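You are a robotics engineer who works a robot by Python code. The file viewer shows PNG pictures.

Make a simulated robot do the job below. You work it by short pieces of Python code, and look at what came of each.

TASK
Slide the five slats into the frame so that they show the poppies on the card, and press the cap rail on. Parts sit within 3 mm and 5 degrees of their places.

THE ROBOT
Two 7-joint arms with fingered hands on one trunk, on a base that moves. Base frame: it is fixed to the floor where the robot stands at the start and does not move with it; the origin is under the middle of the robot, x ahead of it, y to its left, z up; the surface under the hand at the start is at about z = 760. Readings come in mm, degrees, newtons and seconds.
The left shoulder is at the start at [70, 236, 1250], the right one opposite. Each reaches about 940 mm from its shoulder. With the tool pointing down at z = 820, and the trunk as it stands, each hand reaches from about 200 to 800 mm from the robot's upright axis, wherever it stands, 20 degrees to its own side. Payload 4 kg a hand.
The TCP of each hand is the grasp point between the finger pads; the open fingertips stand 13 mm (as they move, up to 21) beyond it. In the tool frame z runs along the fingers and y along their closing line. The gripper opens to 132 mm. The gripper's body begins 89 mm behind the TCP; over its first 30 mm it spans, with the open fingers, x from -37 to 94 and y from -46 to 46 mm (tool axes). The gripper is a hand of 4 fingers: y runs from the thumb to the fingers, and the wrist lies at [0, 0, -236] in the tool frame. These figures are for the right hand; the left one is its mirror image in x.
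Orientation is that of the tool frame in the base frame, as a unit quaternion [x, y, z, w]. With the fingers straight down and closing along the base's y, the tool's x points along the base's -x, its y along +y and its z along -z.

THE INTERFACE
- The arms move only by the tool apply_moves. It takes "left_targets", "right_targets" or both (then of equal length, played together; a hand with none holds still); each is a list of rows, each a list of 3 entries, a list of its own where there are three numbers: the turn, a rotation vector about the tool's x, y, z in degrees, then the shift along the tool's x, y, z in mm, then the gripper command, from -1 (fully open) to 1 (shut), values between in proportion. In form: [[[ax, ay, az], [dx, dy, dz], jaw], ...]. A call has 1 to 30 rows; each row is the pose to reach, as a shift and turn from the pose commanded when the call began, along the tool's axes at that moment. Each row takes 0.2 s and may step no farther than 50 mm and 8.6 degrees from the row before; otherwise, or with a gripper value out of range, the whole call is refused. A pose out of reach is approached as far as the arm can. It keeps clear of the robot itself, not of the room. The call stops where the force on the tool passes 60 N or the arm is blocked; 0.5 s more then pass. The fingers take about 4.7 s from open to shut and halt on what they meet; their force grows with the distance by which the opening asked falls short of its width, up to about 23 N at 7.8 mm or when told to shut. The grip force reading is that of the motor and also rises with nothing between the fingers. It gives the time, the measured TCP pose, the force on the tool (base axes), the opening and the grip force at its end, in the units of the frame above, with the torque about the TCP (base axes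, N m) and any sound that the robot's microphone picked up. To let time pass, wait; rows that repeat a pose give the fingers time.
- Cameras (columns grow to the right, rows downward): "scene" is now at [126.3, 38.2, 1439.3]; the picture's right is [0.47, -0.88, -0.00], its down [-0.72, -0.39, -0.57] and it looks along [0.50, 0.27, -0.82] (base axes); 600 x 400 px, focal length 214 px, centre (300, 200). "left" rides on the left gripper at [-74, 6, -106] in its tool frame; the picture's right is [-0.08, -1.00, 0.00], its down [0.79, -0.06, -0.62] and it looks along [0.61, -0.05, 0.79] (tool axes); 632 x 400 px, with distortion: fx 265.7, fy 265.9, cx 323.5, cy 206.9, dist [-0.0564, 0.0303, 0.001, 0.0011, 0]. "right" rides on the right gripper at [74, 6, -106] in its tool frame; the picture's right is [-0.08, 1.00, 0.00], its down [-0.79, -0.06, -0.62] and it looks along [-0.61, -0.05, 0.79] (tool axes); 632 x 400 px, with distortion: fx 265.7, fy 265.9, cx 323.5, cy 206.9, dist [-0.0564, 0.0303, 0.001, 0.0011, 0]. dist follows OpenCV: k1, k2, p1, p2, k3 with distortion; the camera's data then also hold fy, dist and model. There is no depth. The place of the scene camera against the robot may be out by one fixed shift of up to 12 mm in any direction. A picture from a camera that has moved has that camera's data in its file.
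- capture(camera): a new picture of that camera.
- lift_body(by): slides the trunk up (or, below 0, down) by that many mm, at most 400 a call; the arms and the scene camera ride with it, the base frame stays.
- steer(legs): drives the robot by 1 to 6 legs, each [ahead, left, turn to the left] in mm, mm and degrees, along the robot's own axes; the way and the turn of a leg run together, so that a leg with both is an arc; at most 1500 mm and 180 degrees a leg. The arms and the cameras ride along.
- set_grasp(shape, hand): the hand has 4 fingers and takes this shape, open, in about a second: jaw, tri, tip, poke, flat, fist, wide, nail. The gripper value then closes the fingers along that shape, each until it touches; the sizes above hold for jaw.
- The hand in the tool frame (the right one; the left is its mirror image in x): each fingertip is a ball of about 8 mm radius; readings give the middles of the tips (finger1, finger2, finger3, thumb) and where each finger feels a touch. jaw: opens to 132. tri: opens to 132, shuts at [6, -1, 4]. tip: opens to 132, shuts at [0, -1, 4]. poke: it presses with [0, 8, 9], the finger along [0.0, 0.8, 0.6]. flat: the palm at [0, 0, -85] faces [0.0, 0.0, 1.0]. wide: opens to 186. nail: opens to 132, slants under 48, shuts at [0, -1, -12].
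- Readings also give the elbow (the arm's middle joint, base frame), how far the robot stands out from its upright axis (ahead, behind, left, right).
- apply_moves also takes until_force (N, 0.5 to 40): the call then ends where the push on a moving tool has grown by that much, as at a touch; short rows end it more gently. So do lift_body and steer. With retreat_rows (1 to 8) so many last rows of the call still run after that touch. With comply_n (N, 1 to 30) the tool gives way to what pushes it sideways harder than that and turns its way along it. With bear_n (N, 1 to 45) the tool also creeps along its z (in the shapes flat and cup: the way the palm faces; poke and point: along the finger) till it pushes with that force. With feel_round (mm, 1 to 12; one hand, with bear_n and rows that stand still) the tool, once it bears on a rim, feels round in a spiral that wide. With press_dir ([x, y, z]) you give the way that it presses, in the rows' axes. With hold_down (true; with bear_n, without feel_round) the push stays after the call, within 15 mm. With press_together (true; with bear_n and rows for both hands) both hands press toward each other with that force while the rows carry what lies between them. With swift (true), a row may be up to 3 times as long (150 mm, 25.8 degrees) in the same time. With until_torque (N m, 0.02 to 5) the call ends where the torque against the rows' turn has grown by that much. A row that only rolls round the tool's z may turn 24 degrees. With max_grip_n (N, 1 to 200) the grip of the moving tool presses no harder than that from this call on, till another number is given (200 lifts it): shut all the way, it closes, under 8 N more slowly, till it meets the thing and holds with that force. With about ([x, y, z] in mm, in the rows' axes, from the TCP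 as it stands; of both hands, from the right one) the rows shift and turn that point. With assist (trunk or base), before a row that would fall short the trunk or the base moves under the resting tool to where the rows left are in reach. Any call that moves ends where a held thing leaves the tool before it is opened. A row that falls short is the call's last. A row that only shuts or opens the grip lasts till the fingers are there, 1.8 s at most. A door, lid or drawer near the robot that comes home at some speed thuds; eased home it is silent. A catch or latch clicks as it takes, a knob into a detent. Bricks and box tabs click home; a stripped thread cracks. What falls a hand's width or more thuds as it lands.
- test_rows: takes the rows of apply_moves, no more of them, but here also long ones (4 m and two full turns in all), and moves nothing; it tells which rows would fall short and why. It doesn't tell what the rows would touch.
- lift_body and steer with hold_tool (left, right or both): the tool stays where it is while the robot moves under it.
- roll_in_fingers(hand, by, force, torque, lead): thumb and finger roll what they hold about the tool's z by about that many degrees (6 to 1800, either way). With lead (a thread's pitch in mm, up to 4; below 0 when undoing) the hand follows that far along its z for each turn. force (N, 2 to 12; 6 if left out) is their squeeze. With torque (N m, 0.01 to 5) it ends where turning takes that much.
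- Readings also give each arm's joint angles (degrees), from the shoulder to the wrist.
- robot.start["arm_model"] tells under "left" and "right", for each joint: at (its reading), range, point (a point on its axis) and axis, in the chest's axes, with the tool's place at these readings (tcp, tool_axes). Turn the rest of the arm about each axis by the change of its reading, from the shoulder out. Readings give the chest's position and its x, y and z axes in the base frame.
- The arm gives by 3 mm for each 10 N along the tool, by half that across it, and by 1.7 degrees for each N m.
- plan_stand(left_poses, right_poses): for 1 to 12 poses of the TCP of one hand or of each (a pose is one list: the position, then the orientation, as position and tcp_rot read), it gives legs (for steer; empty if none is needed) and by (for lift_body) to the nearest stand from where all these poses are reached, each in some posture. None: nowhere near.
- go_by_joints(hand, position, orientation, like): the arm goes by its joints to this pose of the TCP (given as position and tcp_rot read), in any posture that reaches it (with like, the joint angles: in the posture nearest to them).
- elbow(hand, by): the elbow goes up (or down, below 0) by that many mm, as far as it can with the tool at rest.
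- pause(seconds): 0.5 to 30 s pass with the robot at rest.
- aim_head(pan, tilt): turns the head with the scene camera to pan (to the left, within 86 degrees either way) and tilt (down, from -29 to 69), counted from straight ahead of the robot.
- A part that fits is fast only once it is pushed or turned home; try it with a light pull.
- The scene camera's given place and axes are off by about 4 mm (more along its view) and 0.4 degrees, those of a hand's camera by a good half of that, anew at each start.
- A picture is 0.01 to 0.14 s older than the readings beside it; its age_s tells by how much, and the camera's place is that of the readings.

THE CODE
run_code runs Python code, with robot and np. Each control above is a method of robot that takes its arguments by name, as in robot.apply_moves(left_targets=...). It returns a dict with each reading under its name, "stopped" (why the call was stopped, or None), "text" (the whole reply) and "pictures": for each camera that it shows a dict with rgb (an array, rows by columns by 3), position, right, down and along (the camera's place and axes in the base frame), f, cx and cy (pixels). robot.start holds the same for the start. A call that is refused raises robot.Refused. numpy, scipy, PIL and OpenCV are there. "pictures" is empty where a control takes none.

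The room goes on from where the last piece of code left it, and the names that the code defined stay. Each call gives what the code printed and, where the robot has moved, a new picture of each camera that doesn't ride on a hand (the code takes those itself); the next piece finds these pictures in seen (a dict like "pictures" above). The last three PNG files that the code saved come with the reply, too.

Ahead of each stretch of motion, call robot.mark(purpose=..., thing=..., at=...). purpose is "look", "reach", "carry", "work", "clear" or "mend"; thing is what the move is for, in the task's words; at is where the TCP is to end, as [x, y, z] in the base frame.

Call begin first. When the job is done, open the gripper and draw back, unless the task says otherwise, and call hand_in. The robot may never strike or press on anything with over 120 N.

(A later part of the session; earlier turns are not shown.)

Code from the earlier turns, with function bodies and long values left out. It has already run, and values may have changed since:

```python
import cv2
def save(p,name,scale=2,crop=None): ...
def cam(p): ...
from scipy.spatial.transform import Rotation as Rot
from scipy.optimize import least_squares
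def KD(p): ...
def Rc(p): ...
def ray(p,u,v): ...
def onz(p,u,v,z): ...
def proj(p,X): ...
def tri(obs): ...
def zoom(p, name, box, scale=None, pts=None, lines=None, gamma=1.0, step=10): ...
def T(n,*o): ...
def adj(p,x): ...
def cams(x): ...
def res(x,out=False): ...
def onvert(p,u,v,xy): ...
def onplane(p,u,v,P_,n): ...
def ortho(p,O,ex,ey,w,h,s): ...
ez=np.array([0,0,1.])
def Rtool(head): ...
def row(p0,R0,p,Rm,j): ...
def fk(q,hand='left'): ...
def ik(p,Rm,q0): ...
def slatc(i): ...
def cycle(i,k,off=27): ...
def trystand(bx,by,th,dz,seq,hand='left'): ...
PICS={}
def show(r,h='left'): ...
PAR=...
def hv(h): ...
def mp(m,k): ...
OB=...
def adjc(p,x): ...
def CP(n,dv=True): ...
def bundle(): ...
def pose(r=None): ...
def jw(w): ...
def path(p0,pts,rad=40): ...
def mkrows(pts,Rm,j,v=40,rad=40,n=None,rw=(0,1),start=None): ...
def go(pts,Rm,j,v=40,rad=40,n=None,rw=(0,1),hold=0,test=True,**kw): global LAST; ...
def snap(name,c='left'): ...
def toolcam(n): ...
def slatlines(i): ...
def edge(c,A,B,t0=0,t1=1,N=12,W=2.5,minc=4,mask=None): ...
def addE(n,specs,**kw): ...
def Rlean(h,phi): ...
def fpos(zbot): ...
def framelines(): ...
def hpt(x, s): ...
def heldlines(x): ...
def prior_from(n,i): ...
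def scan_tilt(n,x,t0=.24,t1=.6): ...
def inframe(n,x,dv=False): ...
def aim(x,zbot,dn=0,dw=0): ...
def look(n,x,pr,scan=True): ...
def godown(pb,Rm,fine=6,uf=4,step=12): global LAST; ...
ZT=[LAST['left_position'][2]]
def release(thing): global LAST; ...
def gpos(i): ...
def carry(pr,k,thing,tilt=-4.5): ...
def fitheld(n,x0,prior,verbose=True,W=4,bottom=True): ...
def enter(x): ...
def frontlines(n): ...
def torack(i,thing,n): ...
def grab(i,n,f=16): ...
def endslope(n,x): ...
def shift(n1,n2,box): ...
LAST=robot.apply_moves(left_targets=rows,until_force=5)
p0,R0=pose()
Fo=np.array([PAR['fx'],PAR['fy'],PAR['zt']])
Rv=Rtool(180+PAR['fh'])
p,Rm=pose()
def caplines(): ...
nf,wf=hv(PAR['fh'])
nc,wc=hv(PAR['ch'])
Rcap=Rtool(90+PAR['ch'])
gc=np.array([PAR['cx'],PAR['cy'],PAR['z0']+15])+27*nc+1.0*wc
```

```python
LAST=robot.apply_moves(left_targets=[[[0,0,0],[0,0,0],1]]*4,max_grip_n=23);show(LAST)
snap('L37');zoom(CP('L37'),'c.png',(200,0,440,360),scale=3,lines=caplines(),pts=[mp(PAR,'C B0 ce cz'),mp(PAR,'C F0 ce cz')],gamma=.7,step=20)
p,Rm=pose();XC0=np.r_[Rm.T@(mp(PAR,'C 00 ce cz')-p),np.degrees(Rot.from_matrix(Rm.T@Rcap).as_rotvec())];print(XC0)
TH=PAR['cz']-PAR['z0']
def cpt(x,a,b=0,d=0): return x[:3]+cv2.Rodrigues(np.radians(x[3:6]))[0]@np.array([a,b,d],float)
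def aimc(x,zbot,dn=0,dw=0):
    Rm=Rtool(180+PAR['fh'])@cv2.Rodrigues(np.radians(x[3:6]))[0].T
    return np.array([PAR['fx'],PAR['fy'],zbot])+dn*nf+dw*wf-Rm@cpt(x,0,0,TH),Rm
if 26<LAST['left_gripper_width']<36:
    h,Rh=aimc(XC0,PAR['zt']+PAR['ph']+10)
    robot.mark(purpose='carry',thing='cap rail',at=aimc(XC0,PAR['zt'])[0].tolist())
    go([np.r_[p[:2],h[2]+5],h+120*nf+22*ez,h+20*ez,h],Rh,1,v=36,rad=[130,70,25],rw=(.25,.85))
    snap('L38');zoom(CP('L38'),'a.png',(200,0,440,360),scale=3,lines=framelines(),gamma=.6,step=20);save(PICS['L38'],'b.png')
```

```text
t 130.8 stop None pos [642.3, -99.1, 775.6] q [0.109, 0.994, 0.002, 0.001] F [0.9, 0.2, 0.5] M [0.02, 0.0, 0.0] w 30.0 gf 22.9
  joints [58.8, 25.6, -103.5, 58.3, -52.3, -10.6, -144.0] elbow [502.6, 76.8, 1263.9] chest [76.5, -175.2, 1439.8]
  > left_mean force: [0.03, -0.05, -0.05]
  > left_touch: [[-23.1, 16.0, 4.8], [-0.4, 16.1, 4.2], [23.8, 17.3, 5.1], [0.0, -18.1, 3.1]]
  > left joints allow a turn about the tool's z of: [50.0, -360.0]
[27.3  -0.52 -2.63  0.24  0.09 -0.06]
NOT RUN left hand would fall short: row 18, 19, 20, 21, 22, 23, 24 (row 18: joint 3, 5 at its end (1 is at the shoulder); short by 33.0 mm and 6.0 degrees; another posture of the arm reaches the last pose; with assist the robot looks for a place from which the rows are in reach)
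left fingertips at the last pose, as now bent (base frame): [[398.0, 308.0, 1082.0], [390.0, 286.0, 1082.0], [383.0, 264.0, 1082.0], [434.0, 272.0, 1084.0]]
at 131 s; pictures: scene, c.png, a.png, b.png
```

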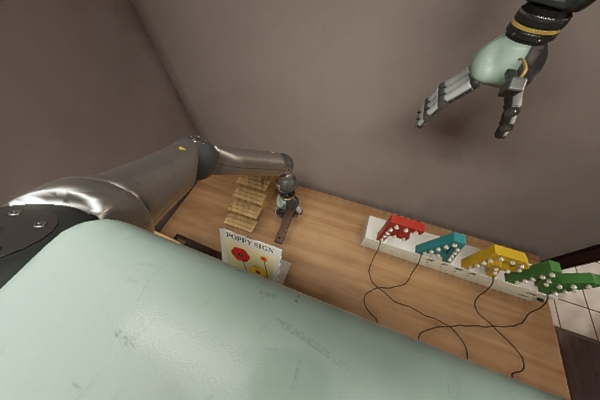

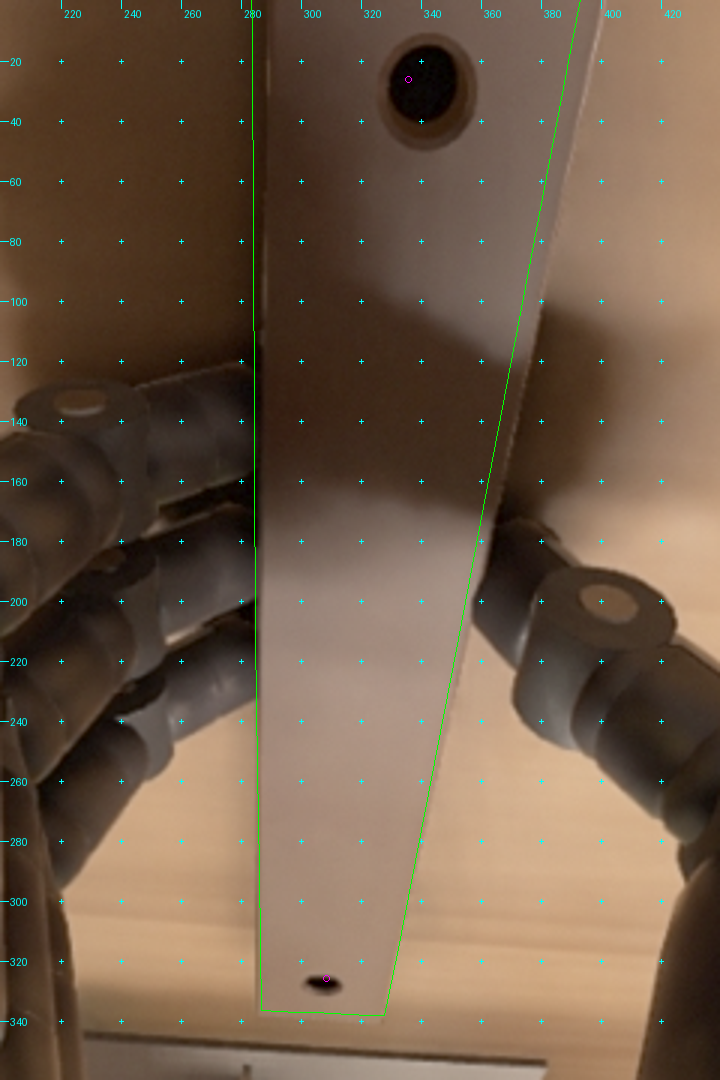

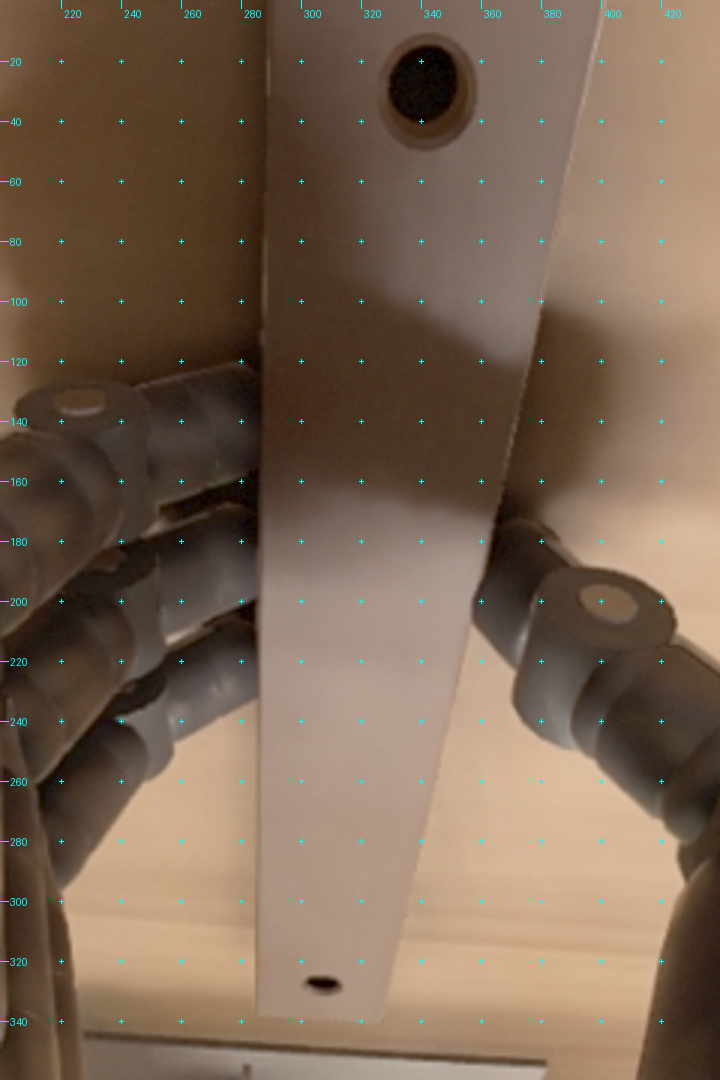

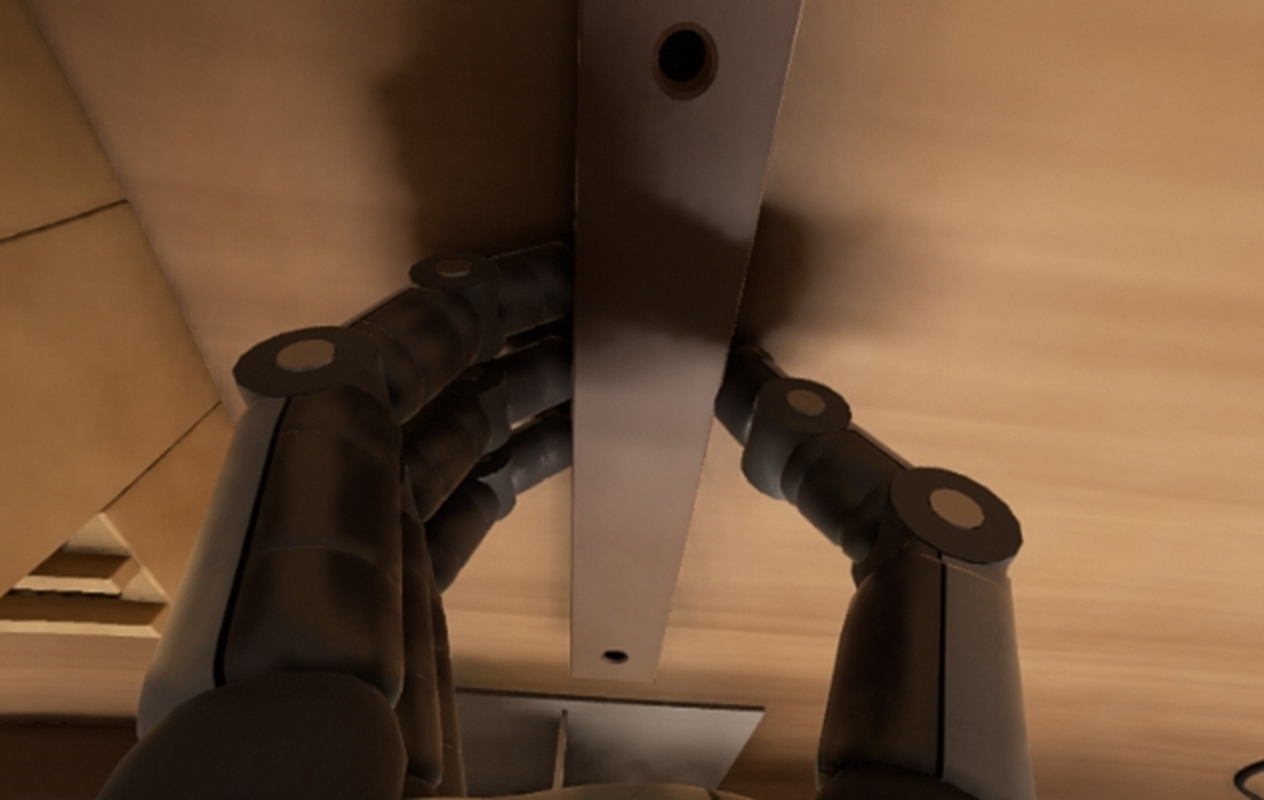

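```python
print(LAST['trunk travel left (down, up)'])
p0,R0=pose();Fo=np.array([PAR['fx'],PAR['fy'],PAR['zt']]);Rv=Rtool(180+PAR['fh']);nb,wb=hv(-16)
def tt(label,rows): print(label,robot.test_rows(left_targets=rows)['text'].split('\n')[0][:190])
h,Rh=aimc(XC0,PAR['zt']+PAR['ph']+8)
for back,left,dz in [(0,0,0),(0,0,18),(50,0,0),(70,0,0),(70,0,18),(90,0,18),(70,-40,18),(90,40,18)]:
    s=back*nb-left*wb-dz*ez
    rows=mkrows([np.r_[p0[:2],h[2]-dz],h+s+120*nf+10*ez,h+s+8*ez,h+s],Rh,1,v=44,rad=[130,70,25],rw=(.25,.85))
    n=len(rows)
    rows+=[row(p0,R0,q+s,Rv,1) for q in [h-25*ez,Fo+60*ez,Fo+85*wf+45*ez,Fo+85*wf+20*ez,Fo+60*ez,Fo-85*wf+50*ez,Fo-85*wf+20*ez]]
    tt((back,left,dz,n),rows)
```

```text
[-920.0, 20.0]
(0, 0, 0, 20) left hand would fall short: row 15, 16, 17, 18, 19, 20, 21, 22, 23, 24, 25, 26, 27 (row 15: joint 5 at its end (1 is at the shoulder); short by 26.0 mm and 5.0 degrees; the last pose is in r
(0, 0, 18, 20) left hand would fall short: row 26, 27 (row 26: joint 4 at its end (1 is at the shoulder); short by 28.0 mm and 0.0 degrees; the last pose is in reach with the trunk moved by -350.0 mm; with
(50, 0, 0, 20) left hand would fall short: row 16, 17, 18, 19, 20, 21, 22, 23, 24, 25, 26, 27 (row 16: joint 3, 5 at its end (1 is at the shoulder); short by 18.0 mm and 3.0 degrees; another posture of the
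(70, 0, 0, 20) left hand would fall short: row 17, 18, 19, 20, 21, 22, 23, 24, 25, 26, 27 (row 17: joint 3, 5 at its end (1 is at the shoulder); short by 39.0 mm and 1.0 degrees; another posture of the arm
(70, 0, 18, 20) every row is in reach
(90, 0, 18, 20) every row is in reach
(70, -40, 18, 20) every row is in reach
(90, 40, 18, 20) every row is in reach
at 131 s; pictures: scene
```

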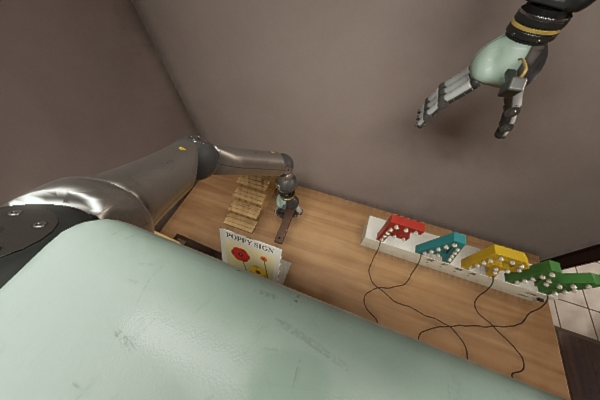

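```python
robot.mark(purpose='carry',thing='cap rail',at=aimc(XC0,PAR['zt'])[0].tolist())
LAST=robot.lift_body(by=18);show(LAST)
snap('L39');zoom(CP('L39'),'c.png',(280,0,400,70),scale=7,gamma=.6)
p,Rm=pose();h2=h+80*nb+6*ez
r=go([np.r_[p[:2],h2[2]],h2],Rh,1,v=38,rad=[130],rw=(.3,.95))
snap('L40');save(PICS['L40'],'b.png')
```

```text
t 131.8 stop None pos [642.4, -99.2, 792.0] q [0.108, 0.994, 0.002, 0.001] F [-0.1, 1.6, -0.6] M [0.01, -0.01, 0.01] w 30.0 gf 23.1
  joints [58.9, 25.5, -104.0, 58.2, -52.0, -10.3, -143.8] elbow [498.9, 75.4, 1282.3] chest [77.2, -176.3, 1458.2]
  > left_touch: [[-22.7, 16.1, 4.8], [-0.6, 16.1, 5.1], [23.7, 16.6, 5.1], [0.3, -17.8, 3.1]]
20 rows; aim [ 489.04  256.59 1092.18]
t 136.1 stop None pos [489.7, 257.7, 1092.4] q [-0.592, 0.806, 0.001, -0.002] F [-0.7, -0.8, -1.1] M [0.02, -0.04, -0.02] w 30.2 gf 22.5
  joints [83.7, 104.9, -95.2, 120.5, -79.6, -4.4, -76.5] elbow [236.8, 379.3, 1461.7] chest [75.6, -173.0, 1458.5]
  > left_touch: [[-22.7, 15.6, 5.4], [-0.4, 16.6, 5.3], [22.9, 17.1, 4.9], [-0.2, -17.3, 1.9]]
  > left joints allow a turn about the tool's z of: [90.0, -250.0]
at 136 s; pictures: scene, c.png, b.png
```

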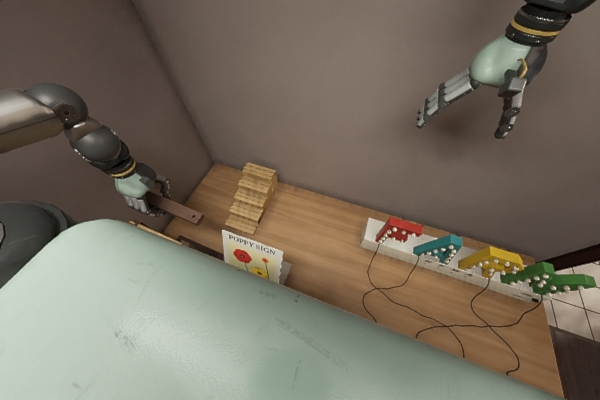

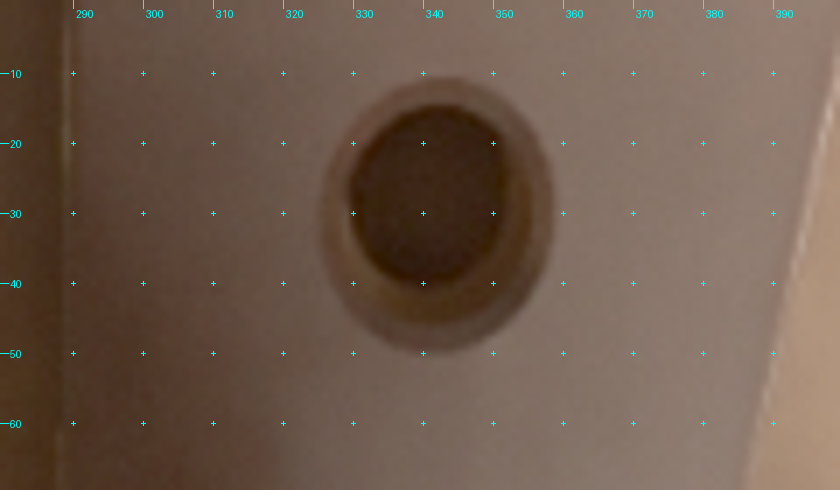

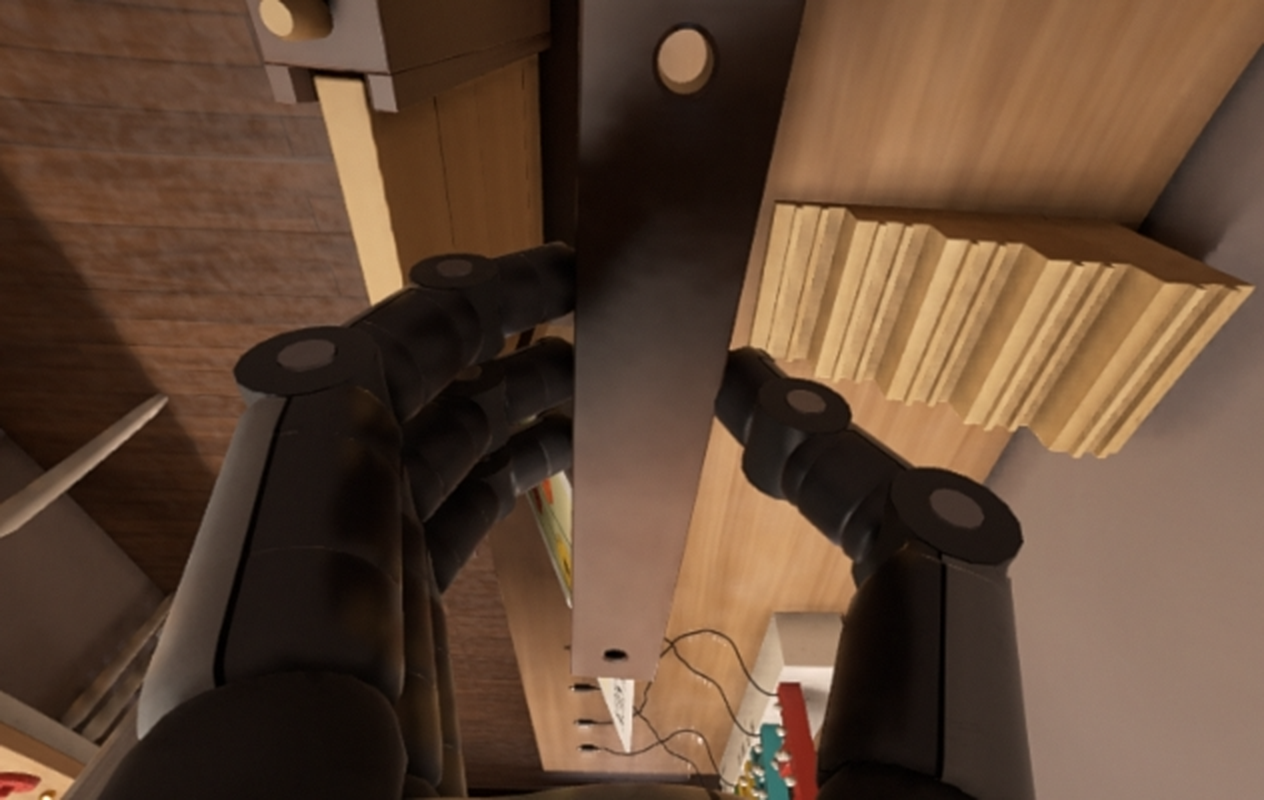

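```python
def avg(n,k=4): PICS[n]['rgb']=np.mean([robot.capture(camera='left')['pictures']['left']['rgb'].astype(float) for i in range(k)],0).round().astype(np.uint8)
avg('L40')
zoom(CP('L40'),'a.png',(115,0,235,75),scale=10,gamma=.7,lines=frontlines('L40'))
zoom(CP('L40'),'b.png',(280,0,410,70),scale=9,gamma=.5);zoom(CP('L40'),'c.png',(275,305,345,350),scale=14,gamma=.9)
```

```text
at 136 s; pictures: a.png, b.png, c.png
```

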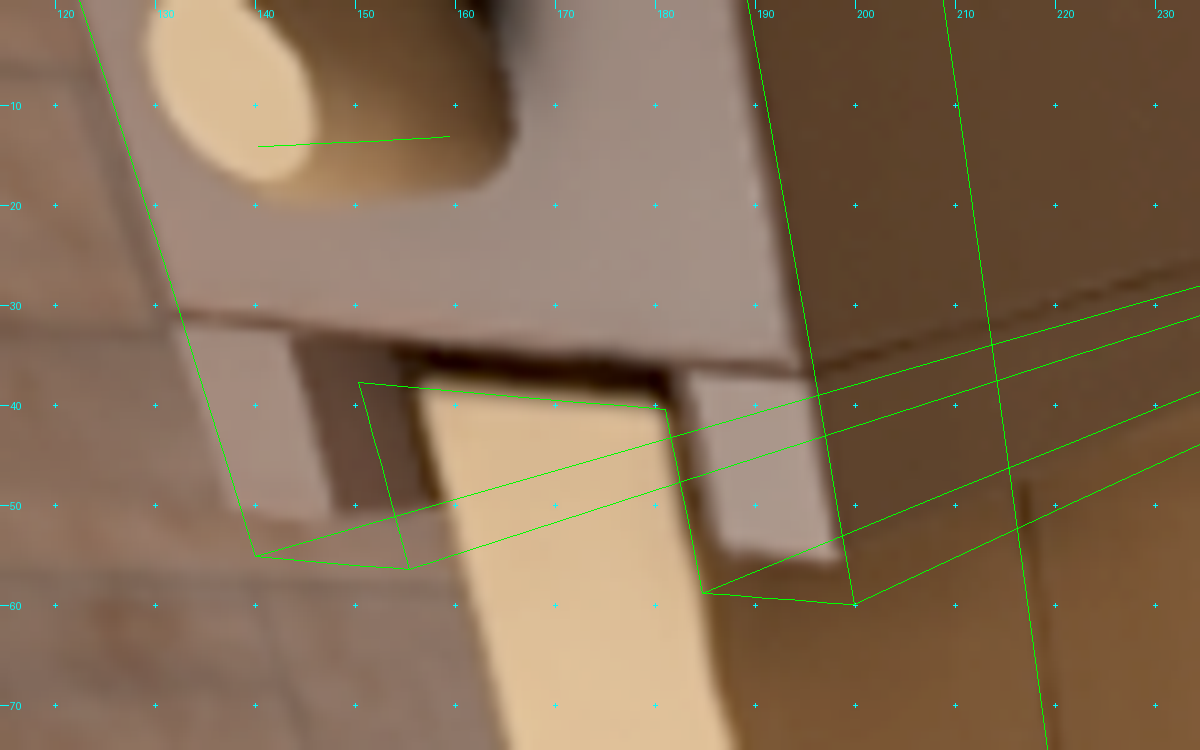

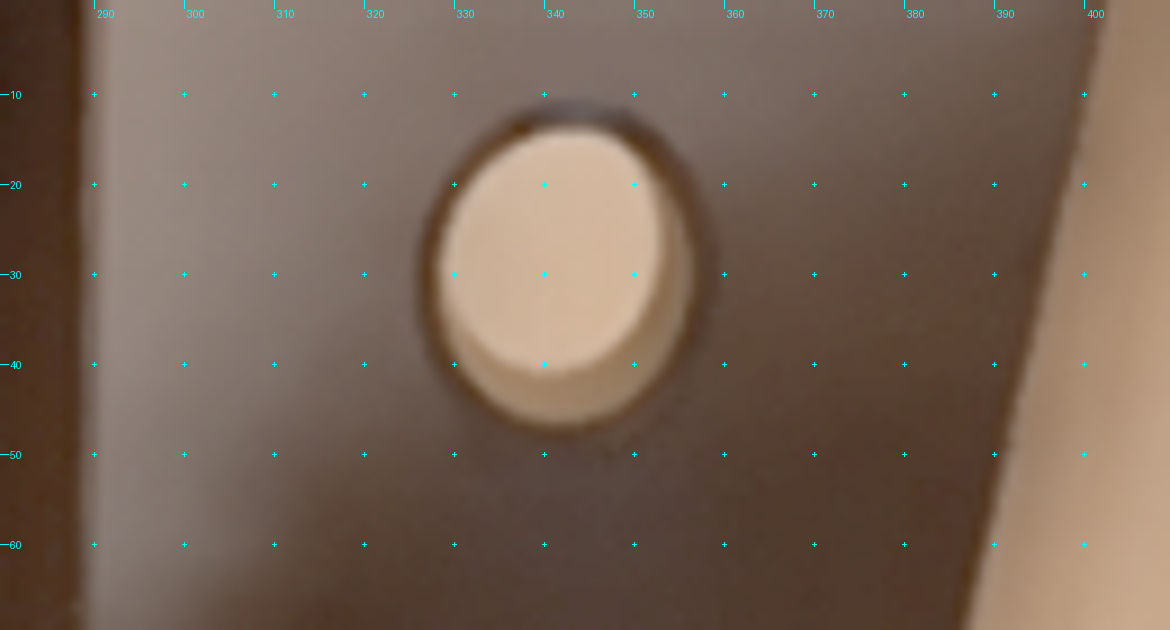

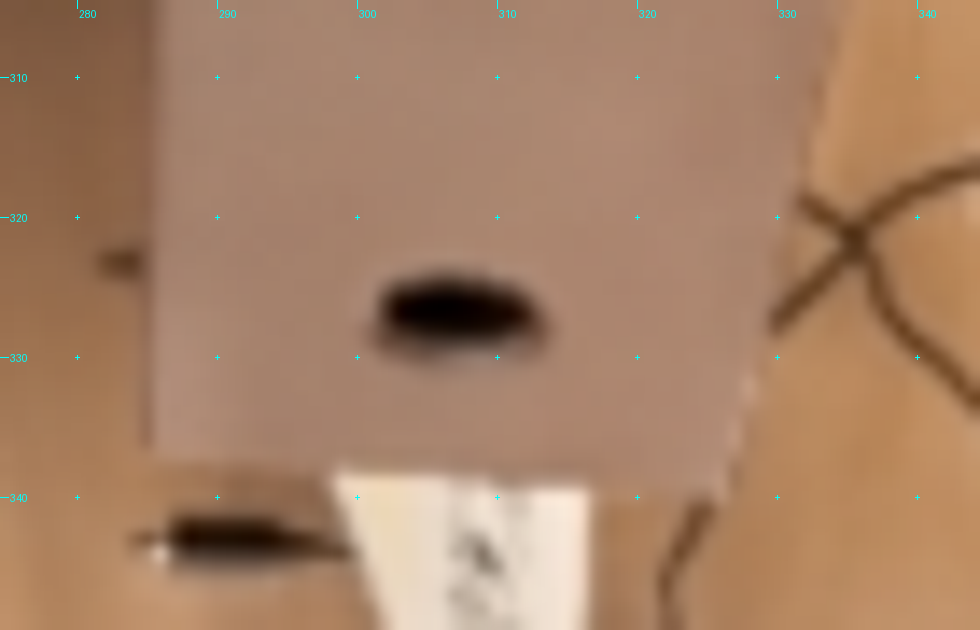

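```python
OB['L40']={'F FL c a zt':(137.8,50.7),'F BL c a zt':(198.6,55.7),'F FL c d zt':(131.6,31),'F BL c d zt':(195,36.7),'F 0L c e zp':(137.7,7.2)}
bundle();nf,wf=hv(PAR['fh'])
def fitcap(n,x0,near=None,far=None,verbose=True):
    c=toolcam(n);x=np.array(x0,float);cl,cw,ce=PAR['cl'],PAR['cw'],PAR['ce']
    sp=[((-cl,cw),(cl,cw),.07,.5),((-cl,cw),(cl,cw),.55,.97),((-cl,-cw),(cl,-cw),.07,.33),((-cl,-cw),(cl,-cw),.5,.9),((cl,cw),(cl,-cw),.1,.9)]
    for it in range(4):
        E=[]
        if it>0 or near is None:
          for a,b,t0,t1 in sp:
            e=edge(c,cpt(x,*a),cpt(x,*b),t0,t1,N=20,W=2.5,minc=1.5)
            if e is not None: E.append((a,b,np.c_[cv2.undistortPoints(e[:,:2].reshape(-1,1,2).copy(),*KD(c))[:,0],np.ones(len(e))]))
        def rs(x):
            r=[]
            for a,b,ud in E:
                l=np.cross((cpt(x,*a)-c['position'])@Rc(c),(cpt(x,*b)-c['position'])@Rc(c));r.append(ud@l/np.hypot(l[0],l[1])*c['f']*2/np.sqrt(len(ud)))
            if near is not None: r.append((proj(c,cpt(x,-ce))[0]-near)*3)
            if far is not None: r.append((proj(c,cpt(x,ce))[0]-far)*3)
            return np.concatenate(r+[(x-XC0)/np.array([1.5,3,1,1,1,3])])
        f=least_squares(rs,x,loss='soft_l1');x=f.x
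    if verbose: print(n,'cap',x,'cost',round(f.cost,1),[len(e[2]) for e in E])
    return x
fitcap('L37',XC0,(342,30),(307.2,327.8))
XC=fitcap('L40',XC0,(342.3,30.1),(307.3,327.5))
LAST=robot.steer(legs=[[-80,0,0]]);show(LAST);print(LAST['robot x, y, heading'])
snap('L41');avg('L41')
def capinframe(n,x,c=None):
    tc=toolcam(n);c=c or CP(n,False);o=np.array([PAR['fx'],PAR['fy'],PAR['zt']])
    for s,a in (('L',-1),('R',1)):
        X_=c['position']+Rc(c)@(Rc(tc).T@(cpt(x,a*PAR['ce'],0,TH)-tc['position']))-o
        print('  hole',s,'n %.1f w %.1f z %.1f'%(X_@nf,X_@wf+a*PAR['e'],X_[2]),end=';')
    print()
capinframe('L41',XC)
zoom(CP('L41'),'a.png',(200,0,632,360),scale=3,lines=frontlines('L41'),gamma=.6,step=20);zoom(CP('L41'),'b.png',(280,0,410,70),scale=9,gamma=.5,pts=[mp(PAR,'F 0L c e zp')])
```

```text
L0 rms 0.44 dv [ 0.3   0.03  0.28 -0.04 -0.   -0.09] [('F BR bd bl zb', array([0.5, 1. ])), ('F FL bd bl zb', array([-0.4,  1.6]))]
L1 rms 0.35 dv [-0.25  0.81 -1.08 -0.01  0.06 -0.06] []
L12 rms 0.21 dv [ 0.01 -0.17  0.12  0.03  0.   -0.  ] []
L2 rms 0.31 dv [ 0.16  0.35  0.   -0.01  0.01 -0.03] [('F BR bd bl z0', array([-0. , -1.3]))]
L3 rms 0.22 dv [-0.12  0.1  -0.23 -0.03 -0.    0.1 ] []
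L3 edges [ 0.03  0.09  0.18 -0.13  0.06 -0.01 -0.29 -0.01  0.19 -0.05] dv [-0.12  0.1  -0.23 -0.03 -0.    0.1 ]
L33 rms 0.27 dv [ 0.6  -0.19 -0.02  0.01  0.03  0.01] []
L34 rms 0.26 dv [-0.11 -0.91  0.27  0.05 -0.02  0.02] []
L35 rms 0.34 dv [-0.12 -0.41 -0.13  0.03 -0.02  0.  ] []
L35 edges [-0.21 -0.19] dv [-0.12 -0.41 -0.13  0.03 -0.02  0.  ]
L4 edges [-0.45  0.32  0.48 -0.27 -0.06  0.  ] dv [-0.28 -0.06 -0.    0.01 -0.08 -0.07]
L40 rms 0.11 dv [ 0.07  0.82  0.81 -0.05  0.03 -0.02] []
L6 rms 0.3 dv [-0.09 -0.19 -0.06  0.01 -0.    0.16] []
L6 edges [-0.07 -0.05 -0.32  0.12  0.26  0.34 -0.06 -0.19 -0.11] dv [-0.09 -0.19 -0.06  0.01 -0.    0.16]
R0 rms 0.29 dv [ 0.13  0.04 -0.04 -0.02  0.02  0.02] []
Ls 164.69(0.2), Ts 11.46(0.1), Hs 48.60(0.4), sz 822.23(1.3), sdz 30.11(0.1), sh -15.47(0.2), fx 404.28(0.4), fy 253.03(0.5), fh -17.62(0.1), zb 797.74(1.5), zt 1048.72(1.4), a 75.82(0.2), b 102.32(0.3), c 14.75(0.1), g 7.23(0.2), d 83.85(0.2), bl 121.99(0.3), bd 64.02(0.3), e 94.01(0.2), ph 15.32(0.2), z0 761.38(1.4), cx 615.22(0.4), cy -93.48(0.4), ch -12.49(0.1), cz 778.16(1.4), cl 112.34(0.2), cw 16.44(0.1), ce 93.86(0.2), sx0 583.70(0.4), sy0 108.52(0.4), sh0 -0.03(0.2), sx1 636.45(0.4), sy1 93.89(0.4), sh1 0.08(0.2), sx2 689.52(0.4), sy2 79.17(0.4), sh2 -0.02(0.2), sx3 742.46(0.4), sy3 64.66(0.4), sh3 -0.03(0.2), sx4 795.36(0.5), sy4 50.02(0.5), sh4 0.00(0.2)
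{'L': array([ 0.85,  0.71,  2.03, -0.13,  0.22, -0.07]), 'R': array([ 1.23,  0.35, -0.58, -0.2 ,  0.19,  0.18])} [0.43 0.91 1.03 0.07 0.07 0.07]
L37 cap [28.32 -0.83 -4.79  0.42 -0.34  0.82] cost 6.4 [17, 19, 6, 20, 20]
L40 cap [27.88  0.19 -4.45  0.87 -0.52  0.96] cost 3.0 [13, 9, 20, 18, 15]
t 137.8 stop None pos [406.3, 281.7, 1094.1] q [-0.591, 0.807, 0.0, -0.001] F [0.4, 0.2, -1.2] M [-0.02, -0.01, 0.01] w 30.2 gf 23.4
  joints [83.8, 105.1, -95.3, 120.5, -79.4, -4.3, -76.7] elbow [161.3, 400.4, 1460.6] chest [-9.7, -150.0, 1458.8]
  > left_touch: [[-22.6, 16.0, 4.5], [-0.2, 17.0, 5.5], [23.3, 16.5, 5.2], [-0.5, -18.0, 2.7]]
[-6.3, -154.9, -16.0]
  hole L n -5.2 w 0.0 z 33.8;  hole R n -8.2 w 0.4 z 32.3;
at 138 s; pictures: scene, a.png, b.png
```

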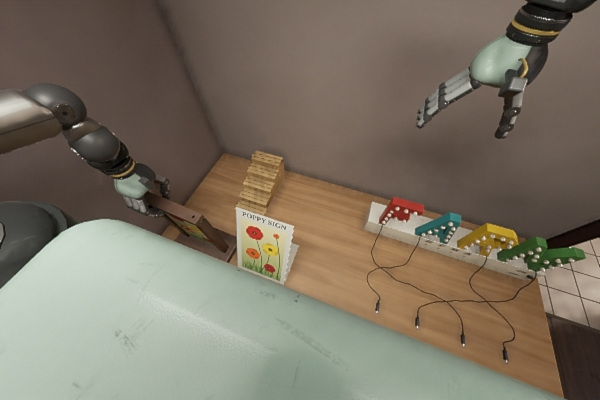

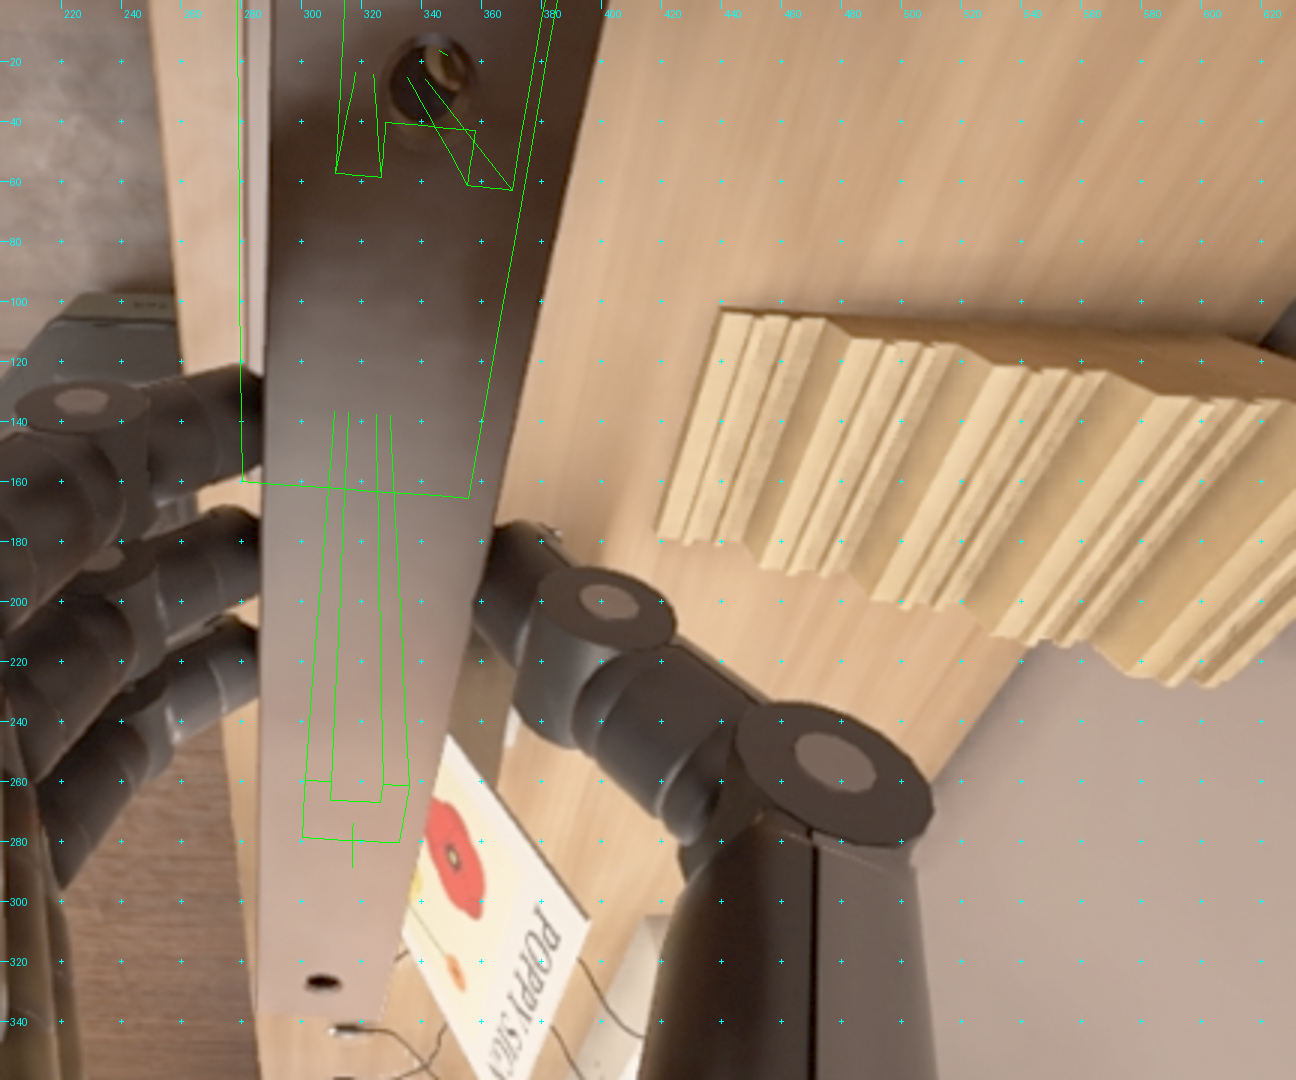

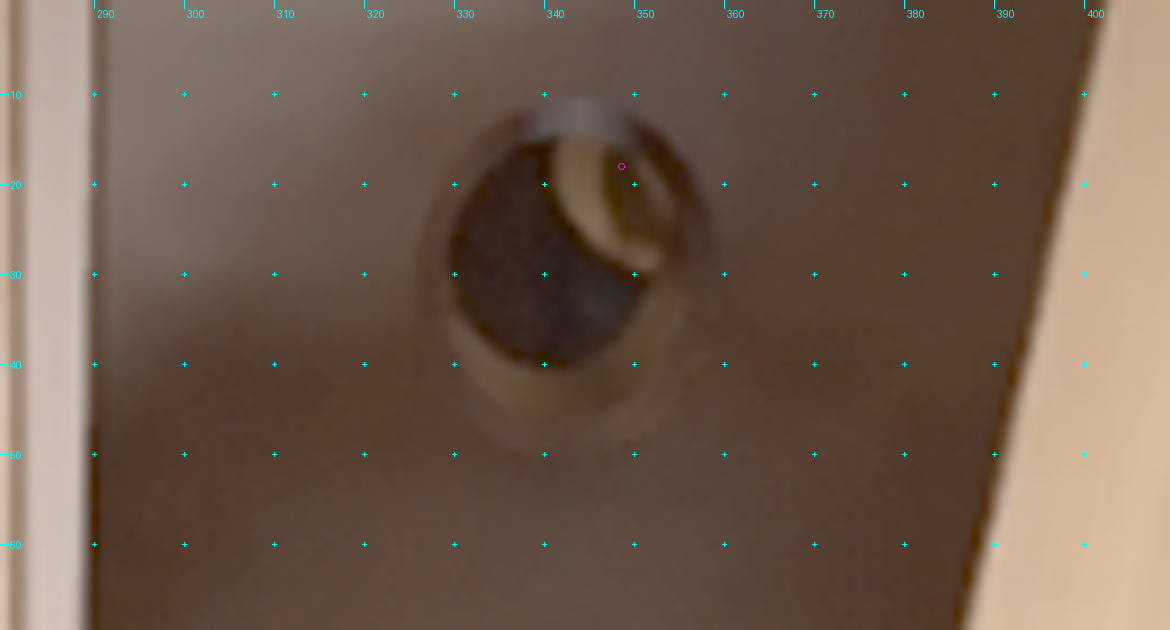

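```python
XC=fitcap('L41',XC,(342.3,30.1),(307.3,327.5))
XA=XC.copy();XA[3]=.5;XA[4]=-.25
pa,Ra_=aimc(XA,PAR['zt']+PAR['ph']+4,dn=.6)
go([pa+6*ez,pa],Ra_,1,v=6,rad=6,rw=(0,.7))
snap('L42');avg('L42');capinframe('L42',XA)
def circ(C,r,R3=np.eye(3),N=16): 
    Q=[C+R3@np.array([r*np.cos(a),r*np.sin(a),0]) for a in np.linspace(0,2*np.pi,N+1)];return list(zip(Q[:-1],Q[1:]))
def holeview(n):
    p=PICS[n];hb=p['tcp']+p['Rt']@cpt(XC,-PAR['ce'],0,TH)
    c=CP(n);zoom(c,'a.png',(310,0,375,60),scale=14,gamma=.5,pts=[mp(PAR,'F 0L c e zp')])
    print('model peg px',proj(c,mp(PAR,'F 0L c e zp')),'hole axis at peg top px',proj(c,np.r_[hb[:2],PAR['zt']+PAR['ph']]))
    zoom(c,'b.png',(200,0,440,360),scale=3,lines=frontlines(n),gamma=.6,step=20)
holeview('L42')
```

```text
L41 cap [29.88 -1.27 -3.9   1.25 -0.44  0.68] cost 5.5 [10, 15, 20, 15, 14]
4 rows; aim [ 412.31  281.79 1080.84]
t 139.1 stop None pos [416.4, 280.4, 1078.6] q [-0.595, 0.804, 0.002, -0.003] F [0.2, -0.2, -0.8] M [0.05, -0.01, 0.0] w 30.2 gf 23.5
  joints [79.3, 103.5, -94.3, 118.9, -76.0, -4.8, -76.5] elbow [174.0, 400.8, 1465.5] chest [-1.9, -150.8, 1459.2]
  > left_touch: [[-23.5, 16.6, 4.9], [0.3, 16.0, 5.6], [23.2, 17.4, 4.3], [-0.6, -18.2, 2.7]]
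  > left joints allow a turn about the tool's z of: [90.0, -250.0]
  hole L n 5.0 w -0.2 z 17.2;  hole R n 4.8 w 0.1 z 16.8;
model peg px [[326.02  25.62]] hole axis at peg top px [[339.78  27.63]]
at 139 s; pictures: scene, a.png, b.png
```

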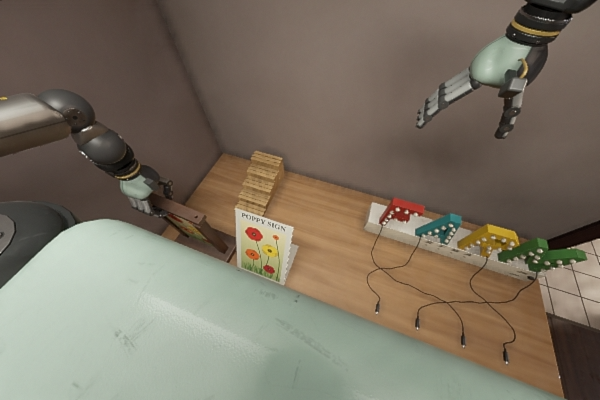

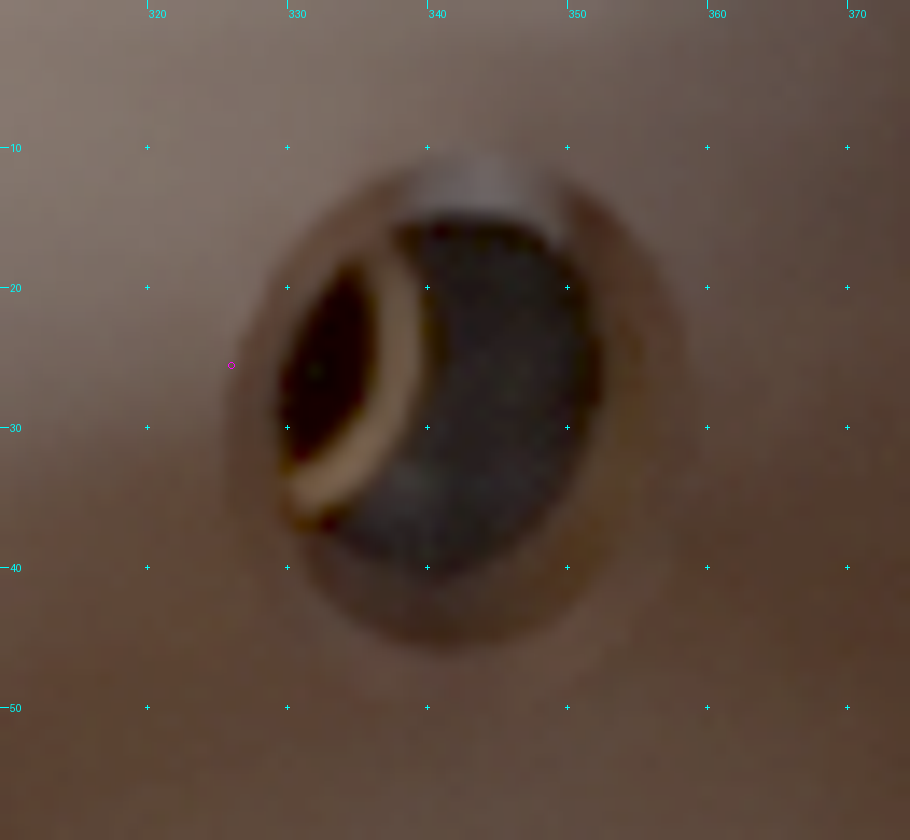

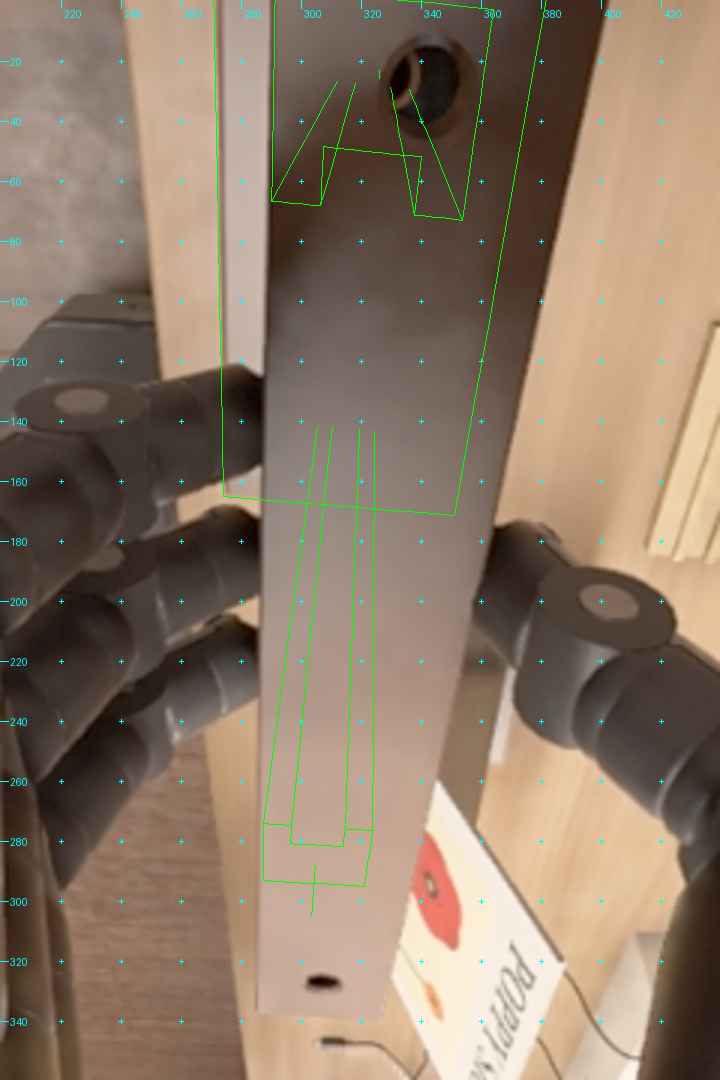

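```python
tc=toolcam('L42');zt_=np.array([0,0,1.])
hn=onplane(tc,342.3,30.1,[0,0,-4.3],zt_);hf=onplane(tc,307.3,327.3,[0,0,-3.5],zt_);print(hn,hf,np.degrees(np.arctan2(*(hf-hn)[[1,0]])))
yaw=np.degrees(np.arctan2(*(hf-hn)[[1,0]]))
XA=np.r_[hn+(hf-hn)/np.linalg.norm(hf-hn)*PAR['ce'],.5,-.25,yaw];XC=XA;print(XA);capinframe('L42',XA)
p,Rm=pose();_,Ra_=aimc(XA,0)
hb=p+Rm@cpt(XA,-PAR['ce'],0,TH)-4.2*nf+.7*wf+.3*ez
pa=hb-Ra_@cpt(XA,-PAR['ce'],0,TH)
go([pa],Ra_,1,n=3)
snap('L43');avg('L43');capinframe('L43',XA);holeview('L43')
```

```text
[-64.58  -2.53  -4.3 ] [124.73   0.62  -3.5 ] 0.9536633911936223
[29.26 -0.97 -3.9   0.5  -0.25  0.95]
  hole L n 5.2 w 0.4 z 17.2;  hole R n 4.1 w 0.7 z 16.8;
3 rows; aim [ 412.99  282.23 1079.02]
t 140.8 stop None pos [412.2, 281.6, 1080.3] q [-0.598, 0.801, 0.004, -0.008] F [-0.7, -0.1, -1.0] M [0.03, -0.04, -0.01] w 30.2 gf 23.0
  joints [79.1, 103.9, -94.0, 118.9, -76.6, -4.3, -76.3] elbow [169.0, 404.0, 1467.4] chest [-2.9, -151.0, 1459.5]
  > left_touch: [[-22.5, 15.8, 5.4], [-0.7, 16.0, 4.7], [22.7, 16.5, 4.8], [0.2, -18.4, 2.8]]
  > left joints allow a turn about the tool's z of: [90.0, -250.0]
  hole L n 0.1 w 0.2 z 18.5;  hole R n 0.6 w 0.5 z 19.2;
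model peg px [[340.63  27.23]] hole axis at peg top px [[341.05  26.63]]
at 141 s; pictures: scene, a.png, b.png
```

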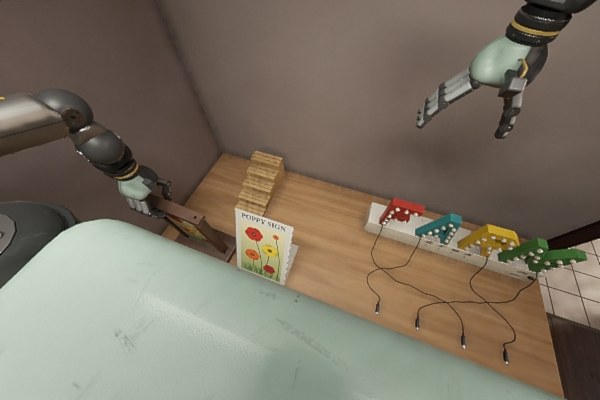

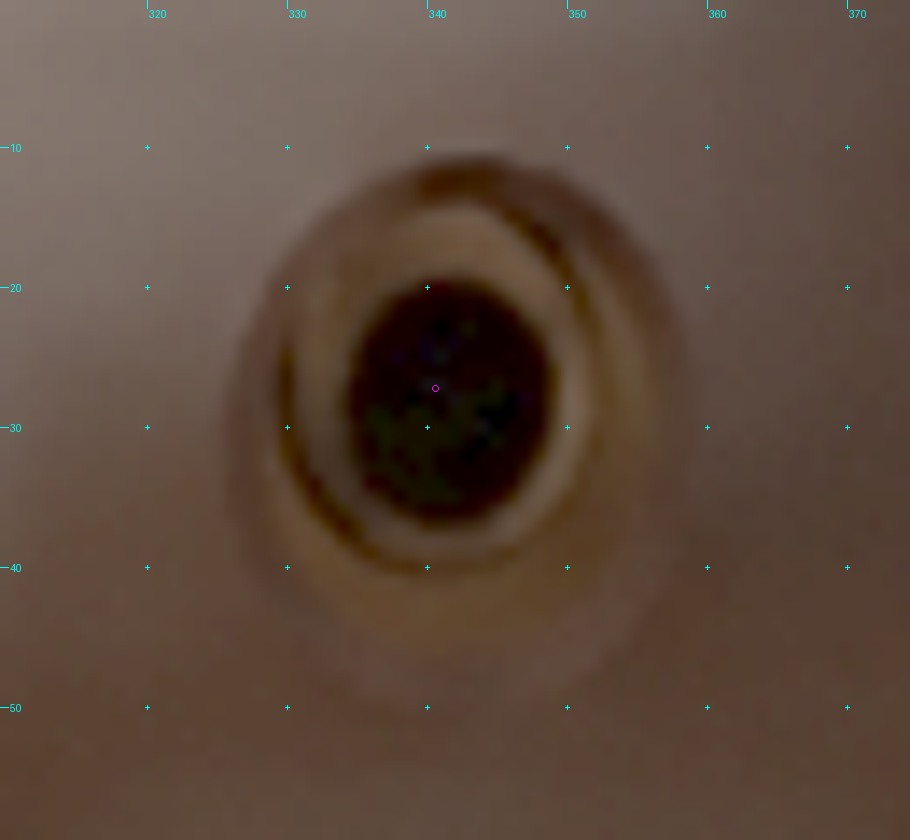

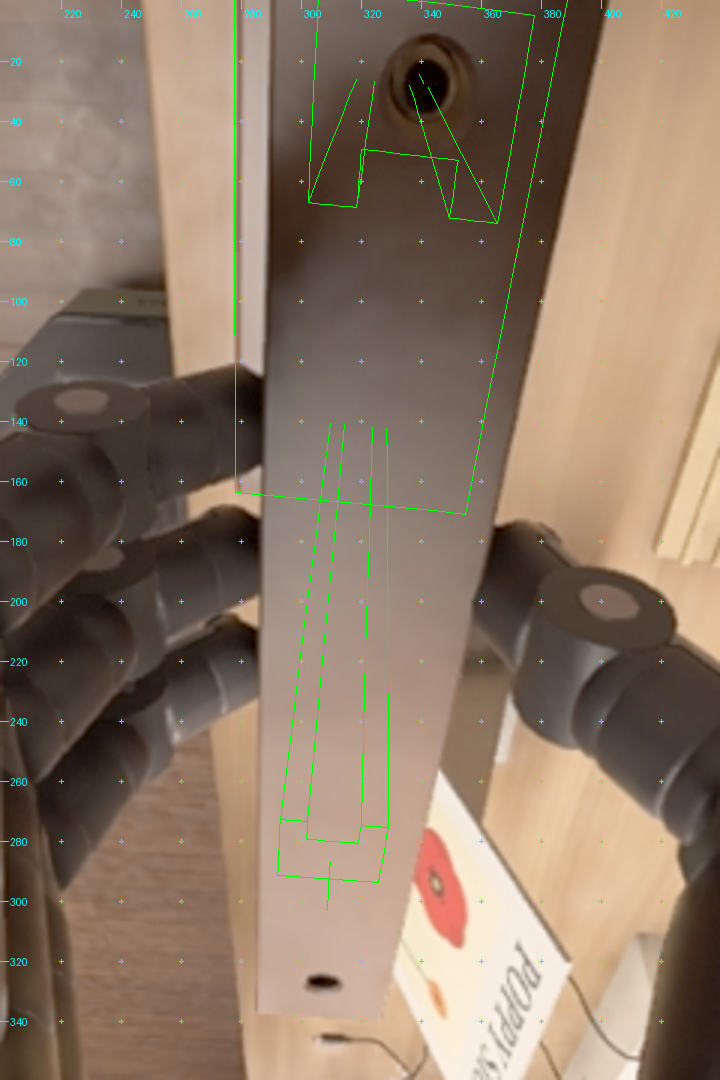

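```python
robot.mark(purpose='carry',thing='cap rail',at=(pose()[0]-19*ez).tolist())
p0,R0=pose()
rows=[row(p0,R0,p0-z*ez,R0,1) for z in np.arange(1.5,20,1.5)]
LAST=robot.apply_moves(left_targets=rows,until_force=8);show(LAST)
snap('L44');avg('L44');capinframe('L44',XA);holeview('L44');fitcap('L44',XA)
zoom(snap('S44','scene'),'c.png',(110,160,250,280),gamma=.6)
```

```text
t 143.8 stop None pos [412.6, 281.9, 1061.6] q [-0.598, 0.801, 0.003, -0.007] F [0.2, 0.5, 4.0] M [0.02, 0.02, 0.0] w 30.2 gf 23.3
  joints [77.4, 103.1, -96.2, 117.8, -72.8, -5.5, -77.0] elbow [175.5, 402.3, 1468.6] chest [-2.3, -152.0, 1460.1]
  > left_touch: [[-22.9, 15.5, 5.6], [0.2, 15.6, 4.1], [22.9, 15.7, 4.6], [-0.5, -18.3, 2.9]]
  > left joints allow a turn about the tool's z of: [90.0, -250.0]
  > heard: snap
  hole L n 0.5 w 0.6 z -0.2;  hole R n 1.0 w 0.9 z 0.5;
model peg px [[341.24  31.95]] hole axis at peg top px [[342.94  29.87]]
L44 cap [27.91 -1.08 -5.09  0.4  -0.67  0.96] cost 3.1 [13, 20, 19, 17, 20]
at 144 s; pictures: scene, a.png, b.png, c.png
```

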